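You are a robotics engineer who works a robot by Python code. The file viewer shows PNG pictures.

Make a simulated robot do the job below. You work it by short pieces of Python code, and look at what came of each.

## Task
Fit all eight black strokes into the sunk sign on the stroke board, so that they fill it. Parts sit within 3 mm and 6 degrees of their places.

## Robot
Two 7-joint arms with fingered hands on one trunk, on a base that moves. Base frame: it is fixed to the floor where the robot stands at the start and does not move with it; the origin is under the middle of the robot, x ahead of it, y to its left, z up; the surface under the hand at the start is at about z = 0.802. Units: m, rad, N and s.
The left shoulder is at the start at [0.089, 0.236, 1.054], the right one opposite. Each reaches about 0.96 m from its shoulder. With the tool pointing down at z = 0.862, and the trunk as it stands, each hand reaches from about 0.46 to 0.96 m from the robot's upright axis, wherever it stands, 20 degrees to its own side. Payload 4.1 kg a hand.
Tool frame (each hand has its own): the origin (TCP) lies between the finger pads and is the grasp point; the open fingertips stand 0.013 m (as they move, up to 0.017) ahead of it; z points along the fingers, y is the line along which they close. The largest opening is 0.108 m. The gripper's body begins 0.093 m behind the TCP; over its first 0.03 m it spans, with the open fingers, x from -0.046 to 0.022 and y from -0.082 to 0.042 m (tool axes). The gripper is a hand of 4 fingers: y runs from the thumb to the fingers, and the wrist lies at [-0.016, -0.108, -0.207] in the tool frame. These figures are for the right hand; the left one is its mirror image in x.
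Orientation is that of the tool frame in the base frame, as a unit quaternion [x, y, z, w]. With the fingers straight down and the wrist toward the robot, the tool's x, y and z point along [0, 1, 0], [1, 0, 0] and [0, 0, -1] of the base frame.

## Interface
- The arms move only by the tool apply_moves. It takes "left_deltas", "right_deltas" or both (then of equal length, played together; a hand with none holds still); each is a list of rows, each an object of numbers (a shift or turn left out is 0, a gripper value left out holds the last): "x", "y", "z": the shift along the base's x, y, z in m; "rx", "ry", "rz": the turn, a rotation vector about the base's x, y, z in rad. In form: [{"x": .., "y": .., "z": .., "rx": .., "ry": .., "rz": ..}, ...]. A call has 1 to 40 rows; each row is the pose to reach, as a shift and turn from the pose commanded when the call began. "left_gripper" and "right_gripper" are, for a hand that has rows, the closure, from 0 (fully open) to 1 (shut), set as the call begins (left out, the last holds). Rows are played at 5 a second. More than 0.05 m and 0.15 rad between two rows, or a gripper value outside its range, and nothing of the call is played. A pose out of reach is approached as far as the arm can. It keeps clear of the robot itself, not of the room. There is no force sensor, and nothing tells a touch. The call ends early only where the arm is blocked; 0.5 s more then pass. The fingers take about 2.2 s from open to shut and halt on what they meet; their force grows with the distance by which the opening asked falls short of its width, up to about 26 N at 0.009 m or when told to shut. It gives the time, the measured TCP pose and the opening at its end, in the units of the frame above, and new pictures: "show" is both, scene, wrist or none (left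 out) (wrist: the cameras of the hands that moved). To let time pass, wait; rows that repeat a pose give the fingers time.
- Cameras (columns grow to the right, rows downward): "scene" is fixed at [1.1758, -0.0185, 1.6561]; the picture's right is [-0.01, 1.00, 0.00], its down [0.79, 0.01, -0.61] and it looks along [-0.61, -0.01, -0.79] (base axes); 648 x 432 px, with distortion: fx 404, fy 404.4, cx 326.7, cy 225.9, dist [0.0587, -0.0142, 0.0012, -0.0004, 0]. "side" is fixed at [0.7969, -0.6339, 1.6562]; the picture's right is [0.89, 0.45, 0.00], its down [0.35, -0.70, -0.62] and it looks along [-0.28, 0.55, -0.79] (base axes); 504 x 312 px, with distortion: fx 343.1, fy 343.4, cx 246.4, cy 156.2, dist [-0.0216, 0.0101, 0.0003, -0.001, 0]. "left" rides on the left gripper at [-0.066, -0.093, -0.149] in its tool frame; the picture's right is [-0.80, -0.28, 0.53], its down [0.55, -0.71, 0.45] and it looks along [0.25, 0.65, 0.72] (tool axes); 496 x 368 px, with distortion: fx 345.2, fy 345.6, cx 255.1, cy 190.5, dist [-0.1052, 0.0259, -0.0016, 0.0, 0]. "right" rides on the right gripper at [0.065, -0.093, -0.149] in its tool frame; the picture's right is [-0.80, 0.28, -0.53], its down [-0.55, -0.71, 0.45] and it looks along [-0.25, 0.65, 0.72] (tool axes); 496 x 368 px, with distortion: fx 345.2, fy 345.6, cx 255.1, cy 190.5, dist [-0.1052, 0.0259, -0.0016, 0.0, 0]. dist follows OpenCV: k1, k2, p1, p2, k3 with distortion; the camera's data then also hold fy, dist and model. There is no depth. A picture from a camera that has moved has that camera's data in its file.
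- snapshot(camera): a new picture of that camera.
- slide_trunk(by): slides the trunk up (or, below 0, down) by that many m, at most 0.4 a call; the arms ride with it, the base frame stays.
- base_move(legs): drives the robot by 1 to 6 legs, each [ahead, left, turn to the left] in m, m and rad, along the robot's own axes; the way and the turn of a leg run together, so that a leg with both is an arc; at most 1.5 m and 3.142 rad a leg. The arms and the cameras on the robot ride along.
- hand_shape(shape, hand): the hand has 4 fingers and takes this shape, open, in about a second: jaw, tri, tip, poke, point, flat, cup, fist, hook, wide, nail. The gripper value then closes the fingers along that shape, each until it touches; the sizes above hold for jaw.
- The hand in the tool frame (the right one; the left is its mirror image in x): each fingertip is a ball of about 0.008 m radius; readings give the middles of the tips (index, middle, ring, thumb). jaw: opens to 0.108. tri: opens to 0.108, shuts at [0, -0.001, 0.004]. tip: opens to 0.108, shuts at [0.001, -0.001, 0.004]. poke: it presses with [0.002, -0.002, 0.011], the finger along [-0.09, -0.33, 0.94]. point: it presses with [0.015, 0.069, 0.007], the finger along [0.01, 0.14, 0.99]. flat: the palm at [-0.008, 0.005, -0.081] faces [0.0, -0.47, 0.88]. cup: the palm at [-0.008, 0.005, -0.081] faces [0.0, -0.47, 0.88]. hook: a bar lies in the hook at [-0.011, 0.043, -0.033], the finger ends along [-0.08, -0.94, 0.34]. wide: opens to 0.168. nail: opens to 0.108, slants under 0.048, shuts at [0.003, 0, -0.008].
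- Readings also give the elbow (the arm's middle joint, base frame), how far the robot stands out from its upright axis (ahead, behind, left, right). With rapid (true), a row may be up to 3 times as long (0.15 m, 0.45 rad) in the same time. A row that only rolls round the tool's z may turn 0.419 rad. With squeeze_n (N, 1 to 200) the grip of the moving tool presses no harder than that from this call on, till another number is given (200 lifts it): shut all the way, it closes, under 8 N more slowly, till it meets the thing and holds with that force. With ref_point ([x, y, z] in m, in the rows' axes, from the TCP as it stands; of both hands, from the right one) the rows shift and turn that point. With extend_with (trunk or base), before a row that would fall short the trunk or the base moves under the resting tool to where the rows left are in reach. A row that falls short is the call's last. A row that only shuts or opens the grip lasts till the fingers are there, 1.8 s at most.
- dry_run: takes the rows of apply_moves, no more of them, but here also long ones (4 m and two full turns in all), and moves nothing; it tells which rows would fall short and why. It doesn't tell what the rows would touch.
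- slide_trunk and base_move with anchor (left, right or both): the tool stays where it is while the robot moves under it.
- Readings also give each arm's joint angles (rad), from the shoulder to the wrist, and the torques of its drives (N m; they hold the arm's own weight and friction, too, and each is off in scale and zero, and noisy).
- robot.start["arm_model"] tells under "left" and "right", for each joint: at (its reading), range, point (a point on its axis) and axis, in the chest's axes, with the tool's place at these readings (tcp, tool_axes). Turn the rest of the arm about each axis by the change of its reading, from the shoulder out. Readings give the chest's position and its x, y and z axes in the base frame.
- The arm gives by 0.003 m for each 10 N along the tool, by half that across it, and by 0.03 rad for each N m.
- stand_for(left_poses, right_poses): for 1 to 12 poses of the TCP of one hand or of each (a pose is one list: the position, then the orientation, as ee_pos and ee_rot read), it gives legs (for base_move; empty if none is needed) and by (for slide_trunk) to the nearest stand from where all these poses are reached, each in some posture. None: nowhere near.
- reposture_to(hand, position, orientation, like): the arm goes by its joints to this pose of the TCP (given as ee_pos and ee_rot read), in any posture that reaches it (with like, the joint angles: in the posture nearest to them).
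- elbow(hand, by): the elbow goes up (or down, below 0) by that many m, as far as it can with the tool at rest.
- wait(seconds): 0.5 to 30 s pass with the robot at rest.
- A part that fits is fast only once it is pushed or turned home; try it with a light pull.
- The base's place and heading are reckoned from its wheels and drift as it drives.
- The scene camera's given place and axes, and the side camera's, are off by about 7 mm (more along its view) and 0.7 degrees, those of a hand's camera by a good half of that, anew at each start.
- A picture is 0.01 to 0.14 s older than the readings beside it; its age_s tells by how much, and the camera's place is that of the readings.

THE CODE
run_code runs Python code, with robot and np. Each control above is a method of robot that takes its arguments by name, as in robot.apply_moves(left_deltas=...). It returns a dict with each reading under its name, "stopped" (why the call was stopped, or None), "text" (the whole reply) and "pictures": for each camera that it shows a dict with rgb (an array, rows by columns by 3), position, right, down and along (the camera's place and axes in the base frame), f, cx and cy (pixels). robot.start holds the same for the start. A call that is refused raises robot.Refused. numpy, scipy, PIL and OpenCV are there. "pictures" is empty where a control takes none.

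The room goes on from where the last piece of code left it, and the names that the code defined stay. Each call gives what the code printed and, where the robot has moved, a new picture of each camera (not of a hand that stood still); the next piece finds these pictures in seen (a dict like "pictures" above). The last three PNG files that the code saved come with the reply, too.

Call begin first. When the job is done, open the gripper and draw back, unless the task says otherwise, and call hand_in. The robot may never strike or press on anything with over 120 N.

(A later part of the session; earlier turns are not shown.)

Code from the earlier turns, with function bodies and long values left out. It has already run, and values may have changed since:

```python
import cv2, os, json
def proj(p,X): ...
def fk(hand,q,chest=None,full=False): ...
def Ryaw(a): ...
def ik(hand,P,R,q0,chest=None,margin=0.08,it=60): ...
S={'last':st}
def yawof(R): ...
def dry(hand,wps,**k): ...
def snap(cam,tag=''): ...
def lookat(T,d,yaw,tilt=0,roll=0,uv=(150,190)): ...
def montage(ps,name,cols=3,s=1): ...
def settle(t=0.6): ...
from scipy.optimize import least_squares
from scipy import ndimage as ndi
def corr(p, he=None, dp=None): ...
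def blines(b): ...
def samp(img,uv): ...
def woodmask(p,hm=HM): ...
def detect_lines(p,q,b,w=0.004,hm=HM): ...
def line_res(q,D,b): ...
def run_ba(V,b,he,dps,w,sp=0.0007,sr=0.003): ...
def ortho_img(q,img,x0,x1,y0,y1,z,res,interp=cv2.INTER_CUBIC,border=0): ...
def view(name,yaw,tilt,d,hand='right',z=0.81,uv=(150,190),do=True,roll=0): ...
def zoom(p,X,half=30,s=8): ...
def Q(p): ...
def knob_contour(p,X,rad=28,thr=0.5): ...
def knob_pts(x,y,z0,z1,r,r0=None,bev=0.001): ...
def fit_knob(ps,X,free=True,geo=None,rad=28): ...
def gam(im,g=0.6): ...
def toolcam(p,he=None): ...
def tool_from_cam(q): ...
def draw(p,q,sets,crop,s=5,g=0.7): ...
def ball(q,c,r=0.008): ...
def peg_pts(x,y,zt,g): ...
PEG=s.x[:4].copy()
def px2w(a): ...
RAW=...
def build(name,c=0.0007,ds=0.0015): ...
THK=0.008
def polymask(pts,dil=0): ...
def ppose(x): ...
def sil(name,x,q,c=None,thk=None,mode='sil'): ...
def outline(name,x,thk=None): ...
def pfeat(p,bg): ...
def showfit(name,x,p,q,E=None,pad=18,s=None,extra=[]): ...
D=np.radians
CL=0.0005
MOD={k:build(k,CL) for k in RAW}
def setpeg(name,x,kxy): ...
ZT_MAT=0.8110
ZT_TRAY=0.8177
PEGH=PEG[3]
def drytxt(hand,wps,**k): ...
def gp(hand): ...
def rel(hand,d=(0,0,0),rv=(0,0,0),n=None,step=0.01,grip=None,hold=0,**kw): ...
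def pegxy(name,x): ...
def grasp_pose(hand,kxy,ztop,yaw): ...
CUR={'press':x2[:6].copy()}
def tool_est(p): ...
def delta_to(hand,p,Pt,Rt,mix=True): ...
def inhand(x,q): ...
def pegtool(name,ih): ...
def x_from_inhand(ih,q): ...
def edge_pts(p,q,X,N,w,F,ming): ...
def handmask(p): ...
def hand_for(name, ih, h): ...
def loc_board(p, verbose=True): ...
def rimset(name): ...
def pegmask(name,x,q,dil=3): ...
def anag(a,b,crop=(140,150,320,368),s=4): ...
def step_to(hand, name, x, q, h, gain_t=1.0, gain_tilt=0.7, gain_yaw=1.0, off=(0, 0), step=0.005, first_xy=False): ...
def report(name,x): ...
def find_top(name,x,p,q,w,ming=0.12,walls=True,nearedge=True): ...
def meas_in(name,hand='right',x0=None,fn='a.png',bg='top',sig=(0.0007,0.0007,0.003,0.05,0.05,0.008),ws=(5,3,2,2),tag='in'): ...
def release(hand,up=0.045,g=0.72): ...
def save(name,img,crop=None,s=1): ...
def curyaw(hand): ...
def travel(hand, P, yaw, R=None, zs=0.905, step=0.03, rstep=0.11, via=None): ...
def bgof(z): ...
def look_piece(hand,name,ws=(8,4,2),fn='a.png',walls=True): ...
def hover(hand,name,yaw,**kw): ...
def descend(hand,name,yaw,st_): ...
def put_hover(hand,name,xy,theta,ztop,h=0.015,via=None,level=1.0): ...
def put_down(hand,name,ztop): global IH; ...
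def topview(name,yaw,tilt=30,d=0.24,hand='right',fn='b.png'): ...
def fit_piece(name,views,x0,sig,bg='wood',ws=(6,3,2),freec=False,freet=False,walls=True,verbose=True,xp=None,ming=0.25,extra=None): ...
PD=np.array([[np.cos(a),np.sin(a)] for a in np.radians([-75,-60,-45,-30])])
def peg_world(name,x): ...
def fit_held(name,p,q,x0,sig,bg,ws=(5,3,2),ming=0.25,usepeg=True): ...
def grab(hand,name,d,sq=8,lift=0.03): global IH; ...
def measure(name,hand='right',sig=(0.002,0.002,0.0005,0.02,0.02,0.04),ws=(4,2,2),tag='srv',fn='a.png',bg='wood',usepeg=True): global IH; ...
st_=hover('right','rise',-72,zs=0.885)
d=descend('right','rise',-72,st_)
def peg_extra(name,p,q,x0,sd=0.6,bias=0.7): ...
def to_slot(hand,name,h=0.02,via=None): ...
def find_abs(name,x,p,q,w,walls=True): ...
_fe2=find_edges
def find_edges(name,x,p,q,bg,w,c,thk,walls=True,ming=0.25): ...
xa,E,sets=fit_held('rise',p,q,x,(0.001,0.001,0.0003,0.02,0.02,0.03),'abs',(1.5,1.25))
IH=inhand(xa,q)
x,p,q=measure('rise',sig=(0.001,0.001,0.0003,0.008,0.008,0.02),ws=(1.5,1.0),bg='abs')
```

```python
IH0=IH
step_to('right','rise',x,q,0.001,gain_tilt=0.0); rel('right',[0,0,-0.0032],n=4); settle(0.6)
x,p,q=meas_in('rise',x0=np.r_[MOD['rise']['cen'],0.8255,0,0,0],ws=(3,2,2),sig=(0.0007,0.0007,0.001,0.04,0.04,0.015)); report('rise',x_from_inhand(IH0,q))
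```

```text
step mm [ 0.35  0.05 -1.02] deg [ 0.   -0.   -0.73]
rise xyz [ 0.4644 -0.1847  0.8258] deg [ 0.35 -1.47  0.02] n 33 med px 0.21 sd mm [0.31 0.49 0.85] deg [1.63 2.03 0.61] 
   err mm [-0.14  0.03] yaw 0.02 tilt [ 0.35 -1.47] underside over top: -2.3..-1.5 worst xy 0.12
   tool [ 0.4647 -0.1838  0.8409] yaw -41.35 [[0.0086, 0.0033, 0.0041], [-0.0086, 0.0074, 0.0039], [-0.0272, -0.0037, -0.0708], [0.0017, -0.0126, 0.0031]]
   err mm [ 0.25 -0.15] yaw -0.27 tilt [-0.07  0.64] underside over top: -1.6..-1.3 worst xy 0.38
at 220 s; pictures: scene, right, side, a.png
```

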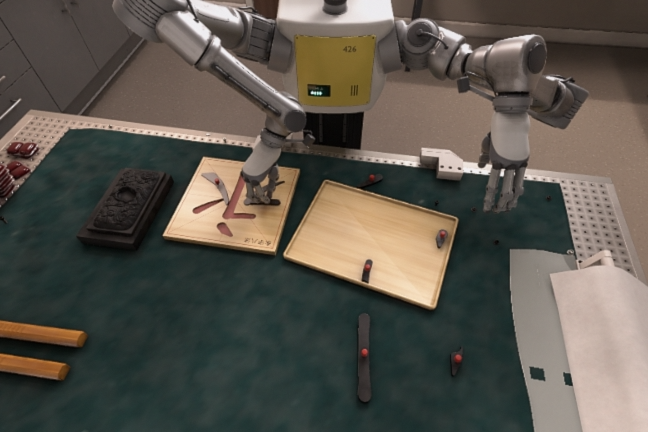

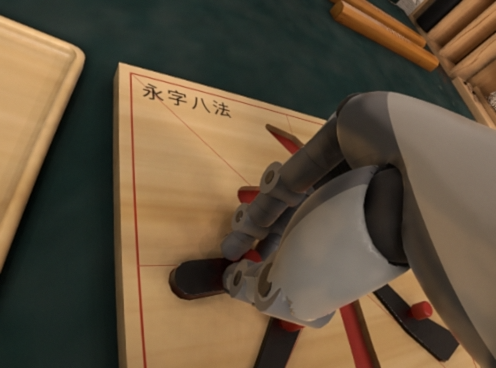

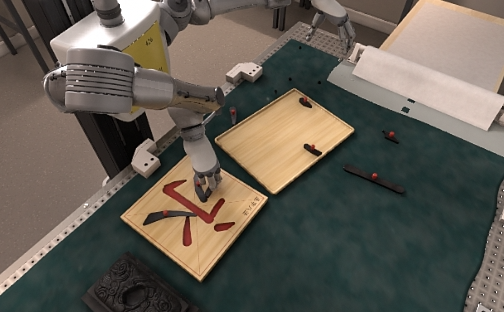

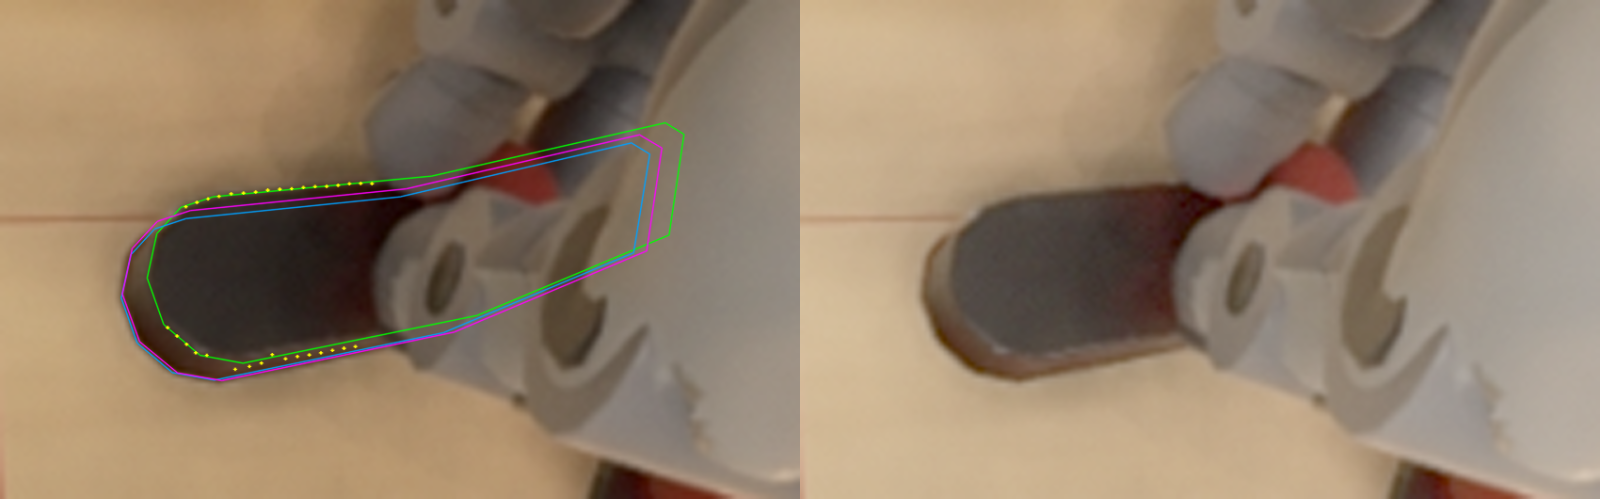

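```python
pprev=p
rel('right',[0,0,-0.002],n=3); settle(0.6)
x,p,q=meas_in('rise',x0=np.r_[MOD['rise']['cen'],0.8238,0,0,0],ws=(3,2,2),sig=(0.0007,0.0007,0.001,0.04,0.04,0.015)); report('rise',x_from_inhand(IH0,q))
save('b.png',anag(pprev,p,(150,200,300,320),7))
```

```text
rise xyz [ 0.4646 -0.1845  0.8237] deg [-0.99 -1.03  0.12] n 34 med px 0.15 sd mm [0.28 0.49 0.81] deg [1.62 1.72 0.58] 
   err mm [0.02 0.28] yaw 0.12 tilt [-0.99 -1.03] underside over top: -4.7..-3.1 worst xy 0.30
   tool [ 0.4647 -0.183   0.8393] yaw -41.35 [[0.0086, 0.0033, 0.0041], [-0.0097, 0.0077, 0.0039], [-0.0272, -0.0037, -0.0708], [0.0005, -0.0118, 0.0035]]
   err mm [0.24 0.59] yaw -0.26 tilt [-0.15  0.58] underside over top: -3.2..-2.9 worst xy 0.68
at 221 s; pictures: scene, side, a.png, b.png
```

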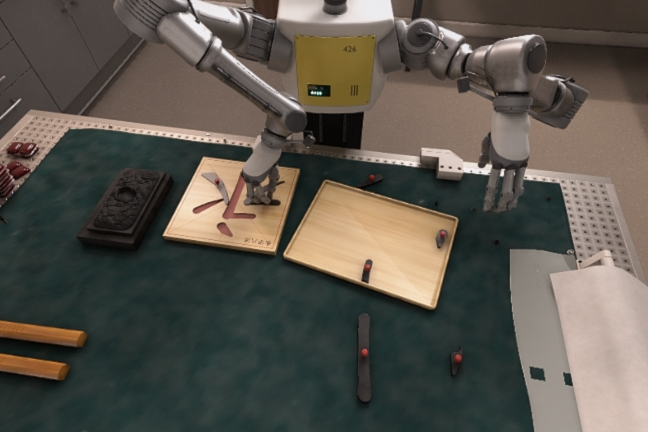

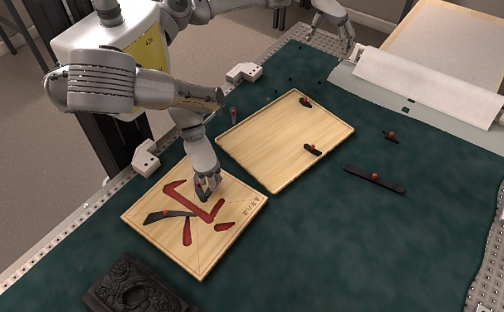

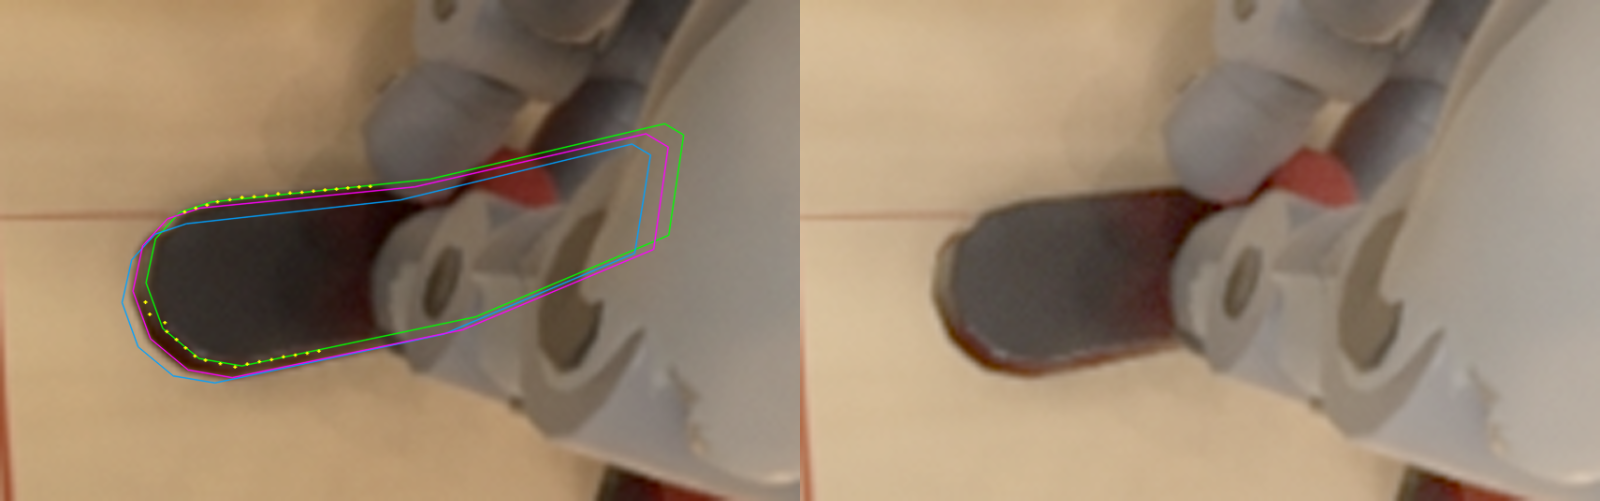

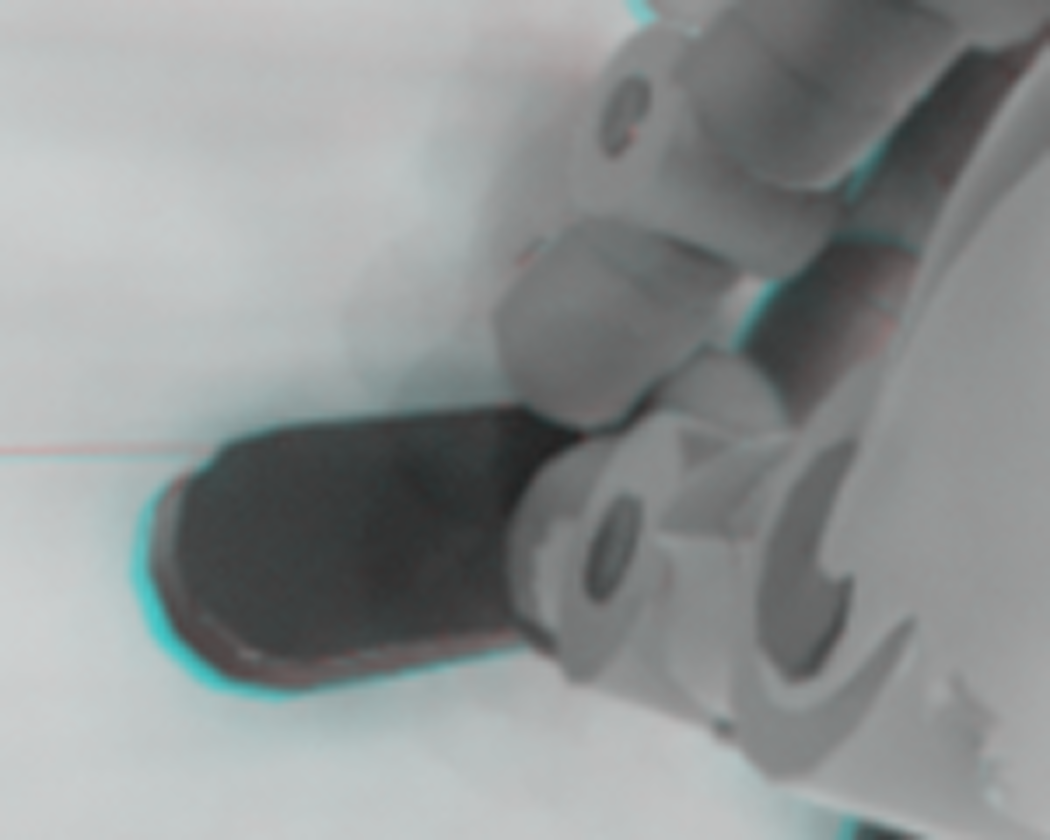

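```python
pprev=p
rel('right',[0,-0.0002,-0.003],n=4); settle(0.6)
x,p,q=meas_in('rise',x0=np.r_[MOD['rise']['cen'],0.8217,0,0,0],ws=(3,2,2),sig=(0.0007,0.0007,0.001,0.04,0.04,0.015),fn=None); report('rise',x_from_inhand(IH0,q))
release('right',0.07)
x,p,q=meas_in('rise',x0=x,ws=(3,2,2))
```

```text
rise xyz [ 0.4649 -0.1847  0.8222] deg [-0.38 -1.28  0.23] n 33 med px 0.20 sd mm [0.29 0.5  0.82] deg [1.65 1.79 0.59] 
   err mm [0.29 0.05] yaw 0.23 tilt [-0.38 -1.28] underside over top: -5.9..-5.1 worst xy 0.64
   tool [ 0.4645 -0.1833  0.8383] yaw -41.36 [[0.0083, 0.0025, 0.0047], [-0.0097, 0.0077, 0.0039], [-0.0272, -0.0037, -0.0708], [-0.0002, -0.0119, 0.0028]]
   err mm [0.08 0.29] yaw -0.28 tilt [-0.1   0.53] underside over top: -4.2..-3.9 worst xy 0.35
open 0.031 [[0.01, 0.0228, 0.0044], [-0.0092, 0.0234, 0.0044], [-0.0273, -0.0082, -0.06], [-0.0008, -0.024, 0.0029]]
rise xyz [ 0.4645 -0.1847  0.8215] deg [ 0.86  0.12 -0.11] n 27 med px 0.09 sd mm [0.36 0.53 1.81] deg [2.1  2.45 0.41] 
   err mm [-0.08  0.04] yaw -0.11 tilt [0.86 0.12] underside over top: -6.8..-5.6 worst xy 0.23
   tool [ 0.4643 -0.1843  0.9037] yaw -41.34 [[0.01, 0.0228, 0.0044], [-0.0092, 0.0234, 0.0044], [-0.0273, -0.0082, -0.06], [-0.0008, -0.024, 0.0029]]
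at 228 s; pictures: scene, right, side, a.png
```

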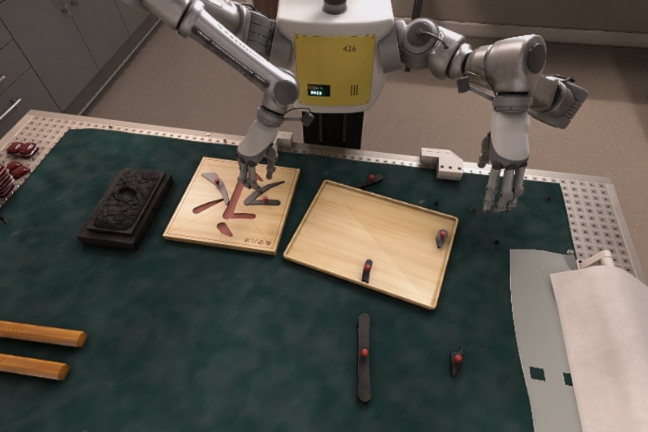

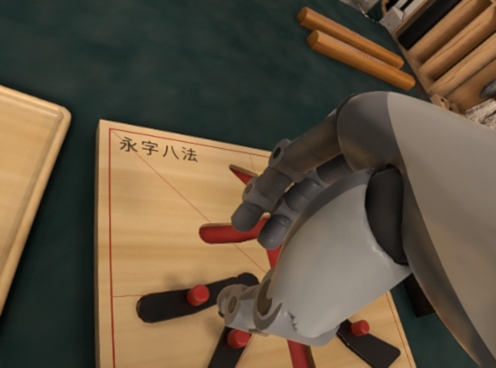

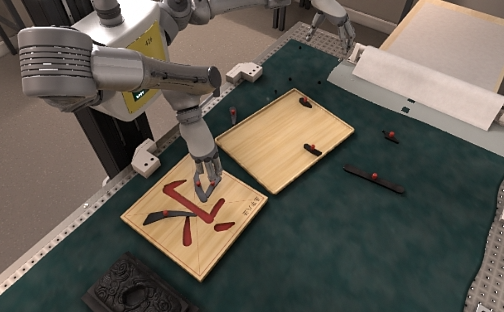

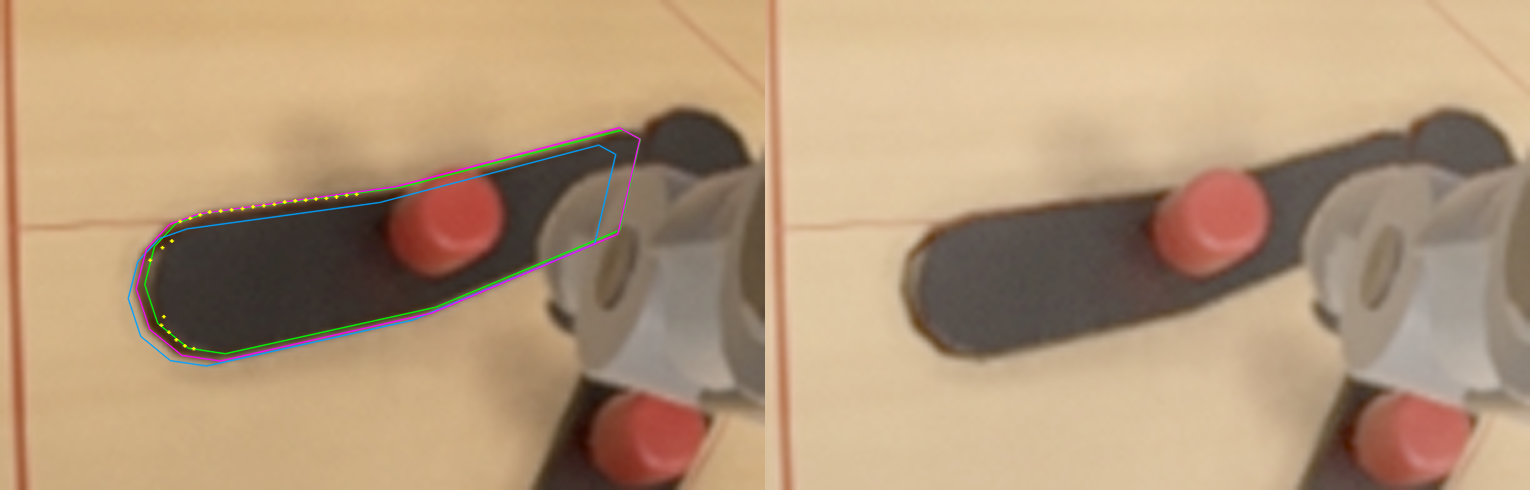

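```python
for y in (-194,-180):
    Pg,Rg=grasp_pose('right',pegxy('short',CUR['short']),ZT_MAT,y)
    print(y,drytxt('right',[((0.48,-0.05,0.91),Ryaw(-115)),(np.r_[Pg[:2],0.905],Rg),(Pg,None)]))
qq=np.array(S['last']['right_joint angles'])
for P,y in [((0.48,-0.05,0.91),-115),((0.42,0.03,0.91),-155),((0.375,0.107,0.83),-190)]:
    qq,ok=ik('right',np.array(P),Ryaw(y),qq); print(ok,np.round(qq,2),np.round(fk('right',qq,full=True)[2][[3,5]],2).tolist())
print(S['last']['right_joint angles'],S['last']['right_elbow'])
```

```text
-194 every row is in reach
-180 every row is in reach
True [ 2.15  0.5  -2.05  1.58 -0.86  1.64 -0.04] [[0.41, -0.22, 1.28], [0.51, 0.05, 1.12]]
True [ 2.14  0.43 -2.05  1.57 -0.44  1.49  0.55] [[0.42, -0.19, 1.27], [0.51, 0.09, 1.12]]
True [ 2.05  0.34 -2.09  1.67 -0.21  1.01  0.99] [[0.44, -0.17, 1.22], [0.48, 0.1, 1.04]]
[2.283, 0.956, -2.079, 2.292, -1.703, 1.326, -0.749] [0.3378, -0.375, 1.3281]
at 228 s; pictures: scene, side
```

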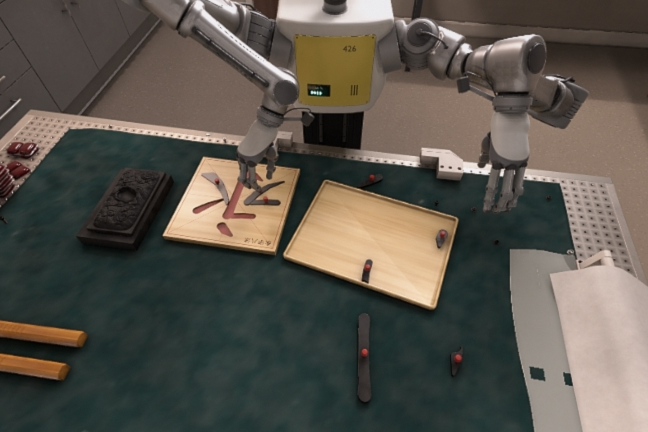

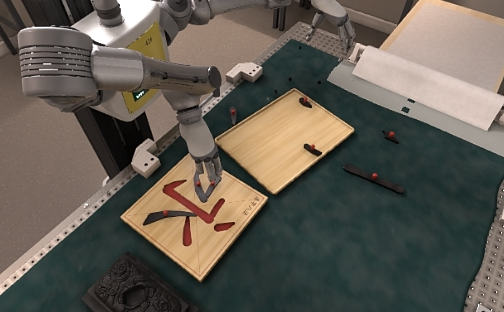

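```python
st_=hover('right','short',-188,via=(0.48,-0.05)); print(S['last']['right_joint angles'])
```

```text
short xyz [0.3779 0.1019 0.811 ] deg [  0.    -0.   179.77] n 54 med px 0.31 sd mm [0.44 0.63 0.3 ] deg [0.   0.   0.23] 
   peg by outline [0.3778 0.1022] by head [0.3749 0.1066] rms 0.53
[2.101, 0.36, -2.087, 1.682, -0.188, 1.054, 0.969]
at 236 s; pictures: scene, right, side, a.png
```

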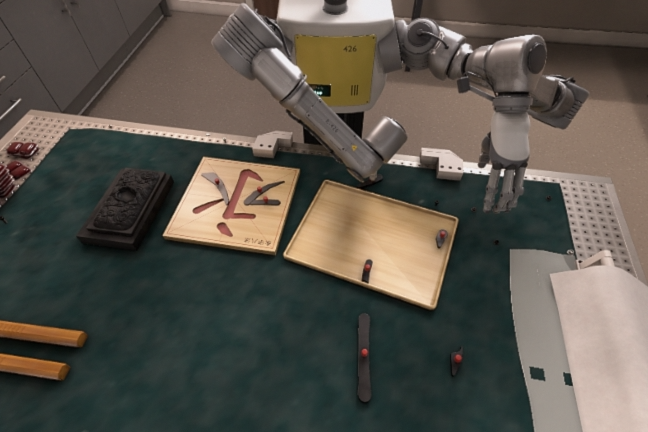

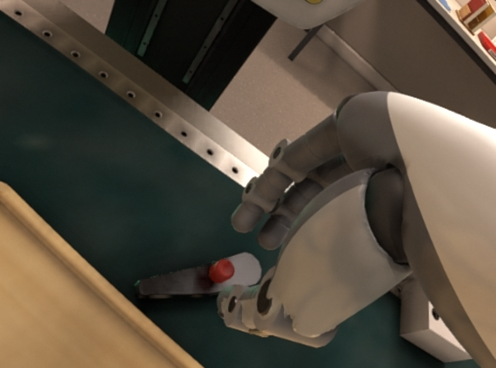

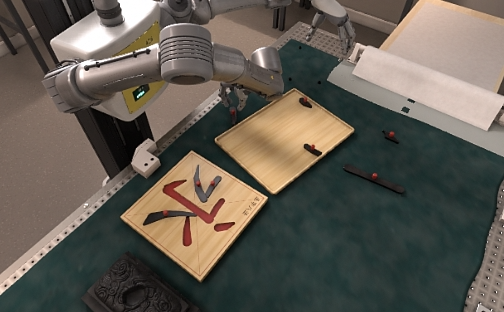

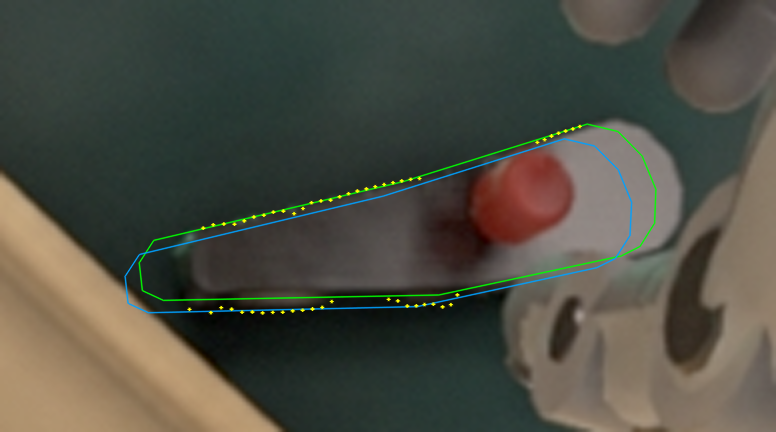

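```python
def look_piece(hand,name,ws=(8,4,2),fn='a.png',walls=True):
    p=snap(hand,name); q=Q(p); x0=CUR[name].copy(); bg=bgof(x0[2]); z=ZT_MAT if bg=='mat' else ZT_TRAY
    k0=pegxy(name,x0); k2,e=fit_knob([p],(*k0,z+0.01),False,(z+PEGH-PEG[1],z+PEGH,0.0063))
    good=e<1.3 and np.linalg.norm(k2-k0)<0.012
    if good: x0[:2]+=k2-k0
    ex=(lambda x:(pegxy(name,x)-k2)/0.0003) if good else None
    x,E=fit_piece(name,[(p,q)],np.r_[x0[:2],z,0,0,x0[5]],[0.02,0.02,0.0001,1e-5,1e-5,0.3],bg=bg,ws=ws,ming=0.15 if bg=='mat' else 0.25,walls=walls,extra=ex)
    k1=pegxy(name,x); print('   peg by outline',np.round(k1,4),'by head',np.round(k2,4),'rms %.2f'%e,'moved',np.round((k2-k0)*1e3,1),'' if good else 'BAD HEAD FIT')
    CUR[name]=x[:6].copy()
    if fn: save(fn,showfit(name,x,p,q,E[0],pad=30))
    return x,p,q,(k1+k2)/2 if good else k1
CUR['short']=np.r_[0.3752,0.1066,ZT_MAT,0,0,D(180)]
st_=look_piece('right','short')
d=descend('right','short',-188,st_)
assert np.linalg.norm(d)<0.003
x,p,q=grab('right','short',d,sq=8)
```

```text
short xyz [0.3748 0.1062 0.811 ] deg [ -0.     0.   179.69] n 49 med px 0.43 sd mm [0.2  0.25 0.1 ] deg [0.  0.  0.3] [-0.7 -0.3]
   peg by outline [0.3747 0.1065] by head [0.3749 0.1066] rms 0.58 moved [-0.2 -0.3] 
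d [ -1.7  -1.2 -29.9] [ 0.01 -0.18  0.07]
short xyz [0.3748 0.1056 0.811 ] deg [ -0.     0.   180.12] n 44 med px 0.39 sd mm [0.21 0.25 0.1 ] deg [0.   0.   0.32] [-0.3  0.1]
   peg by outline [0.3747 0.106 ] by head [0.3748 0.106 ] rms 1.20 moved [ 0.1 -0.6] 
left [ 0.4 -1.   1.4] [ 0.08  0.35 -0.01]
[[0.0093, 0.0071, 0.0046], [-0.0096, 0.01, 0.0034], [-0.0261, -0.0054, -0.0701], [0.0011, -0.0103, 0.0027]] 0.0037
short xyz [0.3745 0.1084 0.8108] deg [-1.6000e-01  9.2000e-01  1.7823e+02] n 40 med px 0.52 sd mm [0.35 0.41 0.48] deg [1.11 0.93 0.5 ] [ 0.3 -0.4  0.   0.9]
peg in tool [-2.3  2.8  4.5]
[[0.0093, 0.0071, 0.0046], [-0.0096, 0.01, 0.0034], [-0.0261, -0.0054, -0.0701], [0.0011, -0.0103, 0.0027]]
short xyz [0.3744 0.1082 0.8409] deg [  0.93   3.48 177.59] n 40 med px 0.27 sd mm [0.36 0.49 0.49] deg [2.63 1.25 0.71] [-0.8 -0.6  0.7  1.6]
peg in tool [-3.3  2.8  4.7]
at 244 s; pictures: scene, right, side, a.png
```

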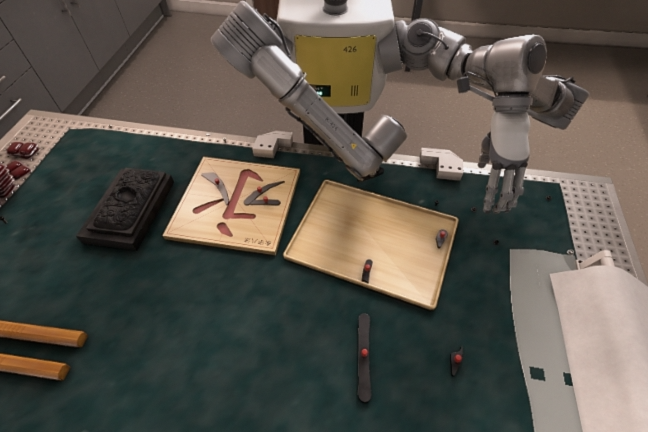

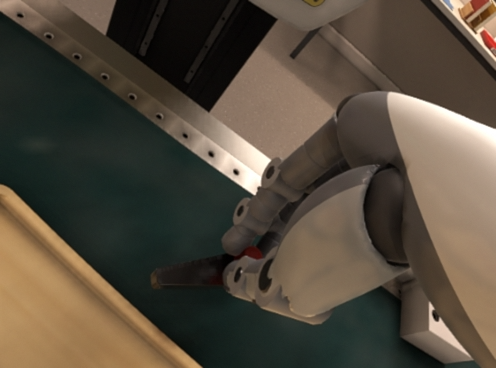

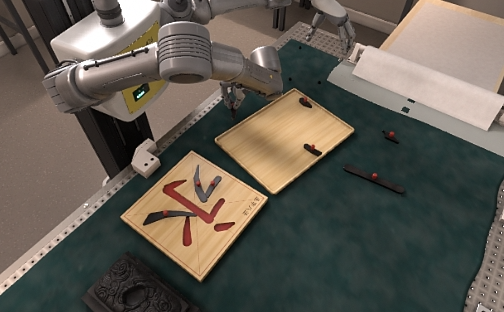

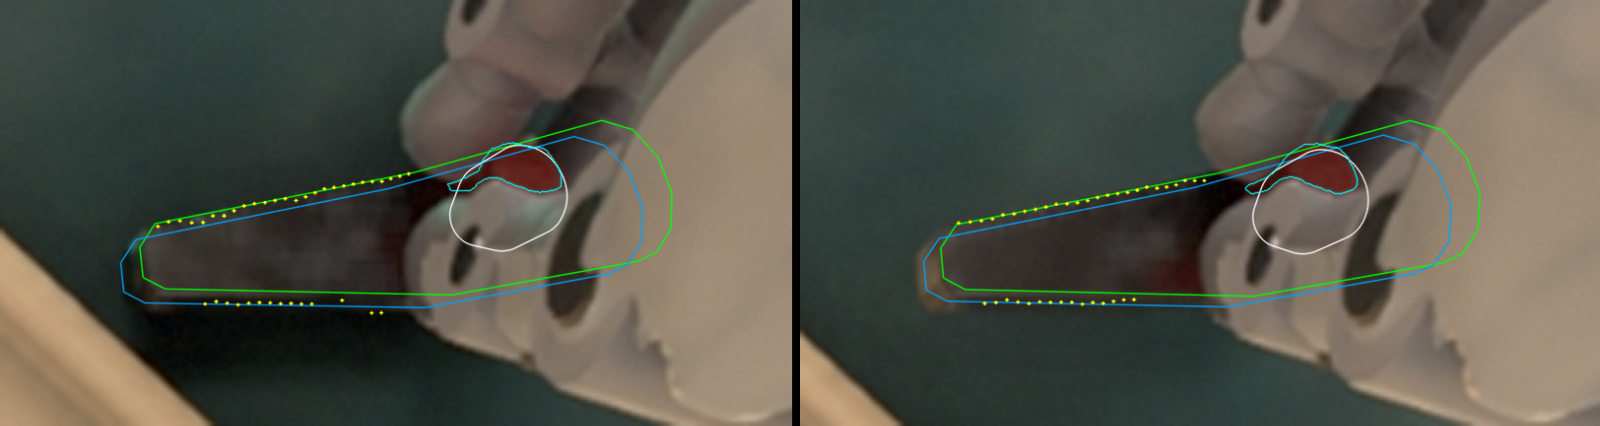

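```python
put_hover('right','short',(0.55,0.02),-5,ZT_TRAY,via=(0.48,0.03),level=0.0)
put_down('right','short',ZT_TRAY)
pt,xt=topview('short',-20)
```

```text
put at [0.547 0.024 0.848] yaw -10.6
short xyz [0.549  0.0226 0.8334] deg [-1.87 -2.64 -4.01] n 51 med px 0.04 sd mm [0.56 0.79 0.8 ] deg [2.25 2.15 0.52] 
open 0.0287 [[0.0092, 0.0224, 0.0051], [-0.0095, 0.0233, 0.0037], [-0.0263, -0.0071, -0.0607], [-0.0003, -0.0229, 0.003]]
short xyz [0.55   0.0215 0.8177] deg [ 0.   -0.   -2.72] n 64 med px 0.08 sd mm [0.14 0.22 0.1 ] deg [0.   0.   0.16] [0.4 0.2]
   peg by outline [0.55   0.0211] by head [0.5499 0.021 ] rms 0.44 moved [ 0.9 -1.2] 
short xyz [0.5483 0.0228 0.8174] deg [ 0.   -0.   -2.97] n 113 med px 0.14 sd mm [0.08 0.14 0.37] deg [0.   0.   0.12] 
short peg [ 0.2 -0.8]
lo [682 357] s 3.4946236559139785
at 265 s; pictures: scene, right, side, a.png, b.png
```

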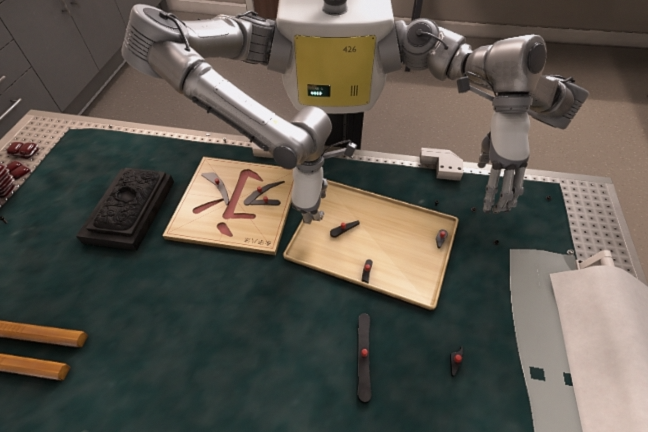

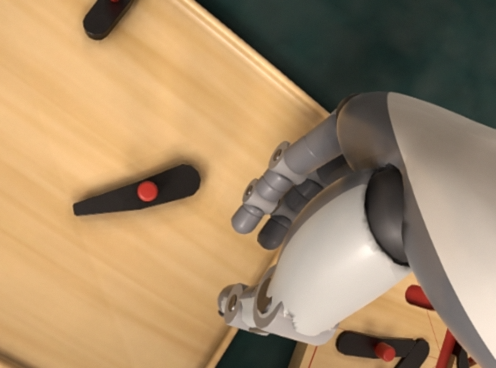

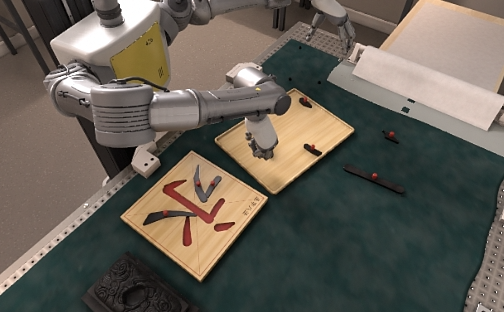

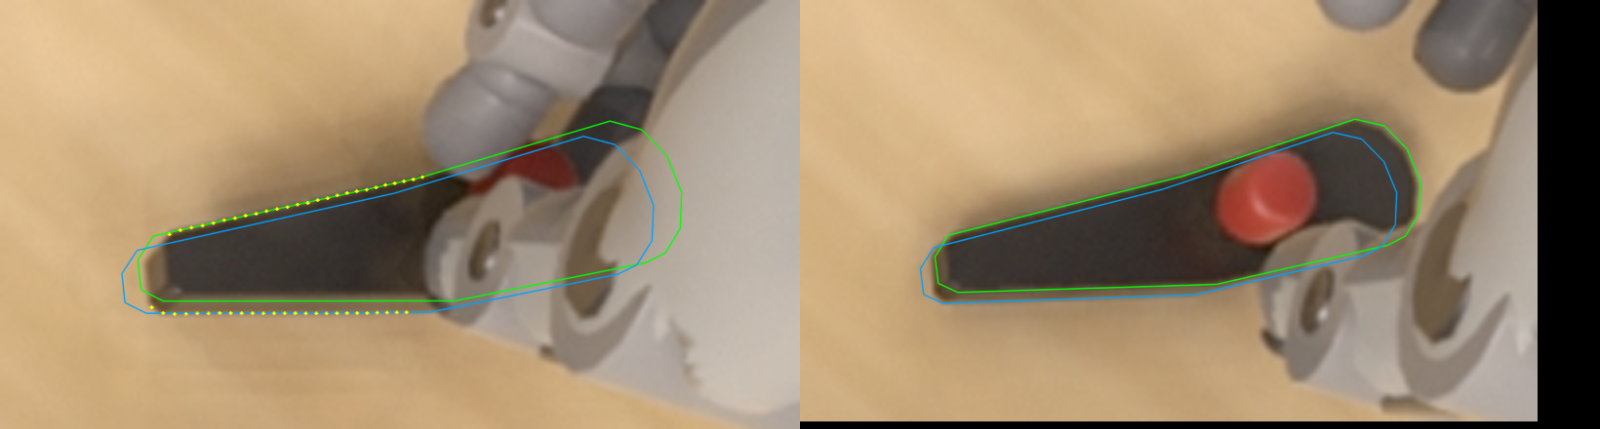

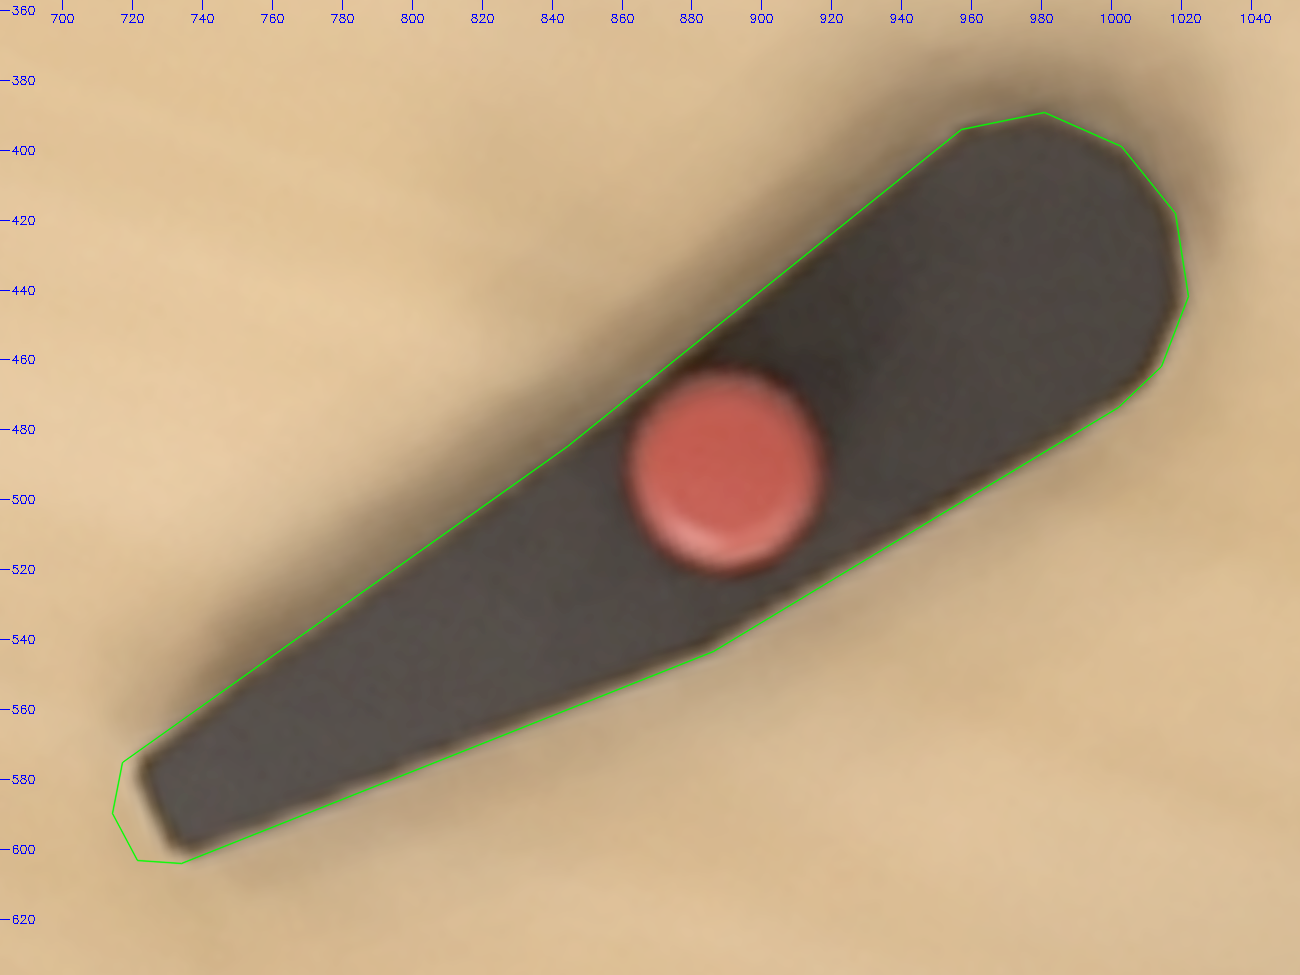

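```python
def rebuild(name):
    old=MOD[name]; M=build(name,CL); sh=M['cen']-old['cen']
    for k in ('rim','poly','rimpoly'): M[k]=M[k]+sh
    M['cen']=old['cen']; M['peg']=old['peg']; MOD[name]=M
RAW['short']=[(729.5,607,1),(887,545,1),(1003,475,1),(1016,463,1),(1024,442,1),(1020,417,1),(1004,397,1),(981,387,1),(956,392,1),(843,483,1),(717,572.5,1)]
rebuild('short')
x,E=fit_piece('short',[(pt,Q(pt))],xt[:6],[0.02,0.02,0.0004,1e-5,1e-5,0.3],ws=(3,2)); save('b.png',showfit('short',x,pt,Q(pt),E[0]))
st_=hover('right','short',-8,zs=0.885)
d=descend('right','short',-8,st_)
assert np.linalg.norm(d)<0.003
x,p,q=grab('right','short',d,sq=8)
```

```text
short xyz [0.5483 0.0228 0.8172] deg [-0.   -0.   -2.86] n 120 med px 0.11 sd mm [0.07 0.11 0.33] deg [0.   0.   0.11] 
short xyz [0.5488 0.0225 0.8177] deg [ 0.   -0.   -2.65] n 68 med px 0.13 sd mm [0.12 0.16 0.1 ] deg [0.   0.   0.21] [-0.1 -0.6]
   peg by outline [0.549  0.0217] by head [0.549  0.0219] rms 0.47 moved [ 0.5 -0.1] 
d [ -0.2   0.8 -28.3] [-0.34  0.12  0.05]
short xyz [0.5505 0.023  0.8177] deg [-0.   -0.   -2.62] n 56 med px 0.09 sd mm [0.14 0.15 0.1 ] deg [0.   0.   0.23] [-0.7 -0.2]
   peg by outline [0.5507 0.0222] by head [0.5509 0.0223] rms 0.88 moved [1.9 0.5] 
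left [-0.6 -0.4 -0.5] [0.27 0.06 0.1 ]
[[0.0101, 0.0045, 0.0036], [-0.0093, 0.0112, 0.0051], [-0.0266, -0.0048, -0.0707], [0.0013, -0.0099, 0.0027]] 0.0008
short xyz [0.5484 0.0205 0.8177] deg [ 0.04 -0.64 -3.82] n 56 med px 0.07 sd mm [0.25 0.24 0.44] deg [1.1  0.72 0.38] [ 0.3 -0.3 -0.1 -0.3]
peg in tool [-1.9  1.4  3.9]
[[0.0089, 0.0038, 0.004], [-0.0088, 0.0112, 0.0057], [-0.0266, -0.0048, -0.0707], [0.0014, -0.0087, 0.0028]]
short xyz [0.5462 0.0207 0.8487] deg [-0.68  1.57 -5.56] n 58 med px 0.09 sd mm [0.26 0.31 0.46] deg [2.3  0.94 0.7 ] [-0.  -0.4 -0.2  0.1]
peg in tool [-1.9  1.2  3.8]
at 276 s; pictures: scene, right, side, b.png, a.png
```

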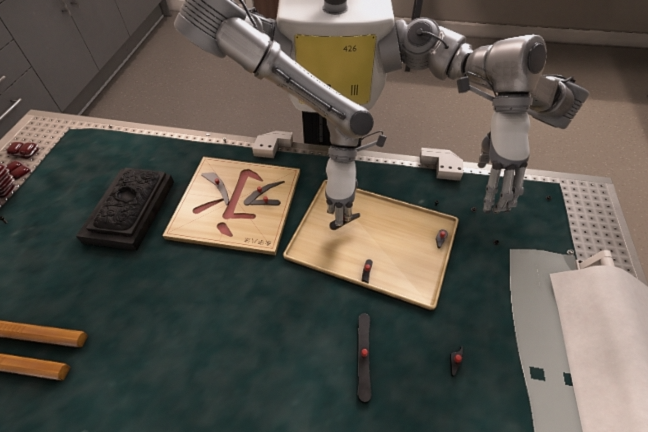

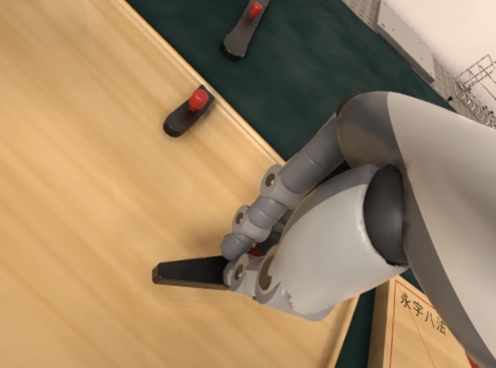

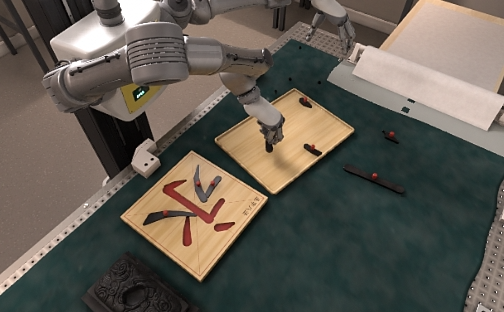

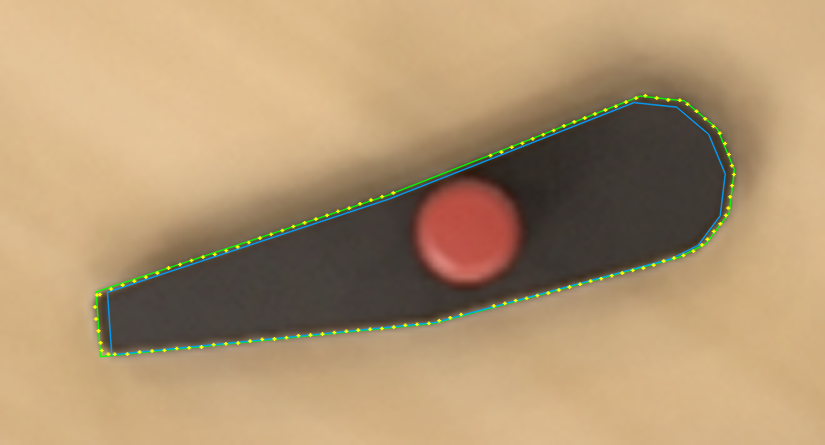

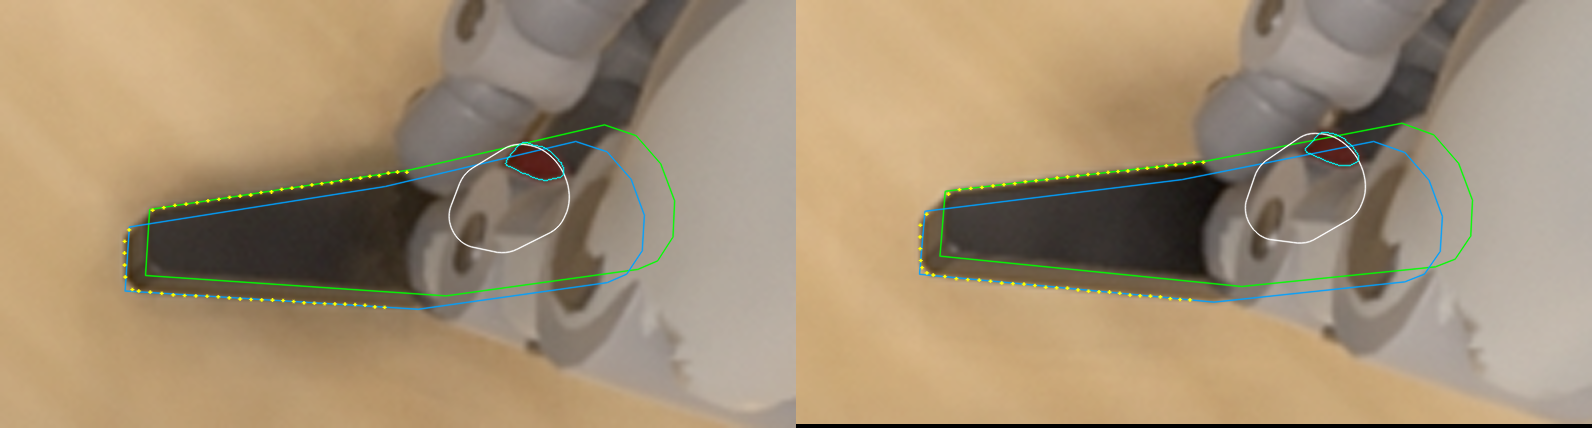

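```python
x,p,q=to_slot('right','short',h=0.022)
step_to('right','short',x,q,0.004); settle(0.8)
x,p,q=measure('short',fn='b.png',sig=(0.001,0.001,0.0003,0.012,0.012,0.03),ws=(3,1.5,1.25),bg='abs')
```

```text
slot [ 0.475 -0.34   0.864] yaw -2.5
board fix [ 0.7  0.4 -0.   0.3  1.   0.6] n 117 [37  4  0 10 33 15  5 13] med mm 0.02 sd [0.06 0.06 0.12 0.51 0.81 0.41]
short xyz [ 0.4764 -0.3398  0.8503] deg [-0.21  0.89 -0.47] n 31 med px 0.07 sd mm [0.3  0.29 0.37] deg [1.78 1.41 0.68] [ 0.  -0.4 -0.1 -0.1]
   err mm [0.24 1.65] yaw -0.47 tilt [-0.21  0.89] underside over top: 22.3..22.9 worst xy 1.90
   peg in tool [-1.4  1.8  3.8]
step mm [ -0.4   -1.7  -18.63] deg [ 0.15 -0.63  0.47]
board fix [ 0.3  0.7  0.5  3.1 -0.3 -0.1] n 114 [36  4  0  7 34 13  5 15] med mm 0.02 sd [0.06 0.05 0.11 0.5  0.73 0.41]
short xyz [ 0.4767 -0.342   0.8326] deg [-0.21  0.33  0.1 ] n 52 med px 0.11 sd mm [0.2  0.24 0.28] deg [0.67 0.56 0.33] [ 0.2 -0.4 -0.   0.1]
   err mm [ 0.59 -0.54] yaw 0.10 tilt [-0.21  0.33] underside over top: 4.9..5.0 worst xy 0.82
   peg in tool [-1.4  1.9  3.8]
at 285 s; pictures: scene, right, side, a.png, b.png
```

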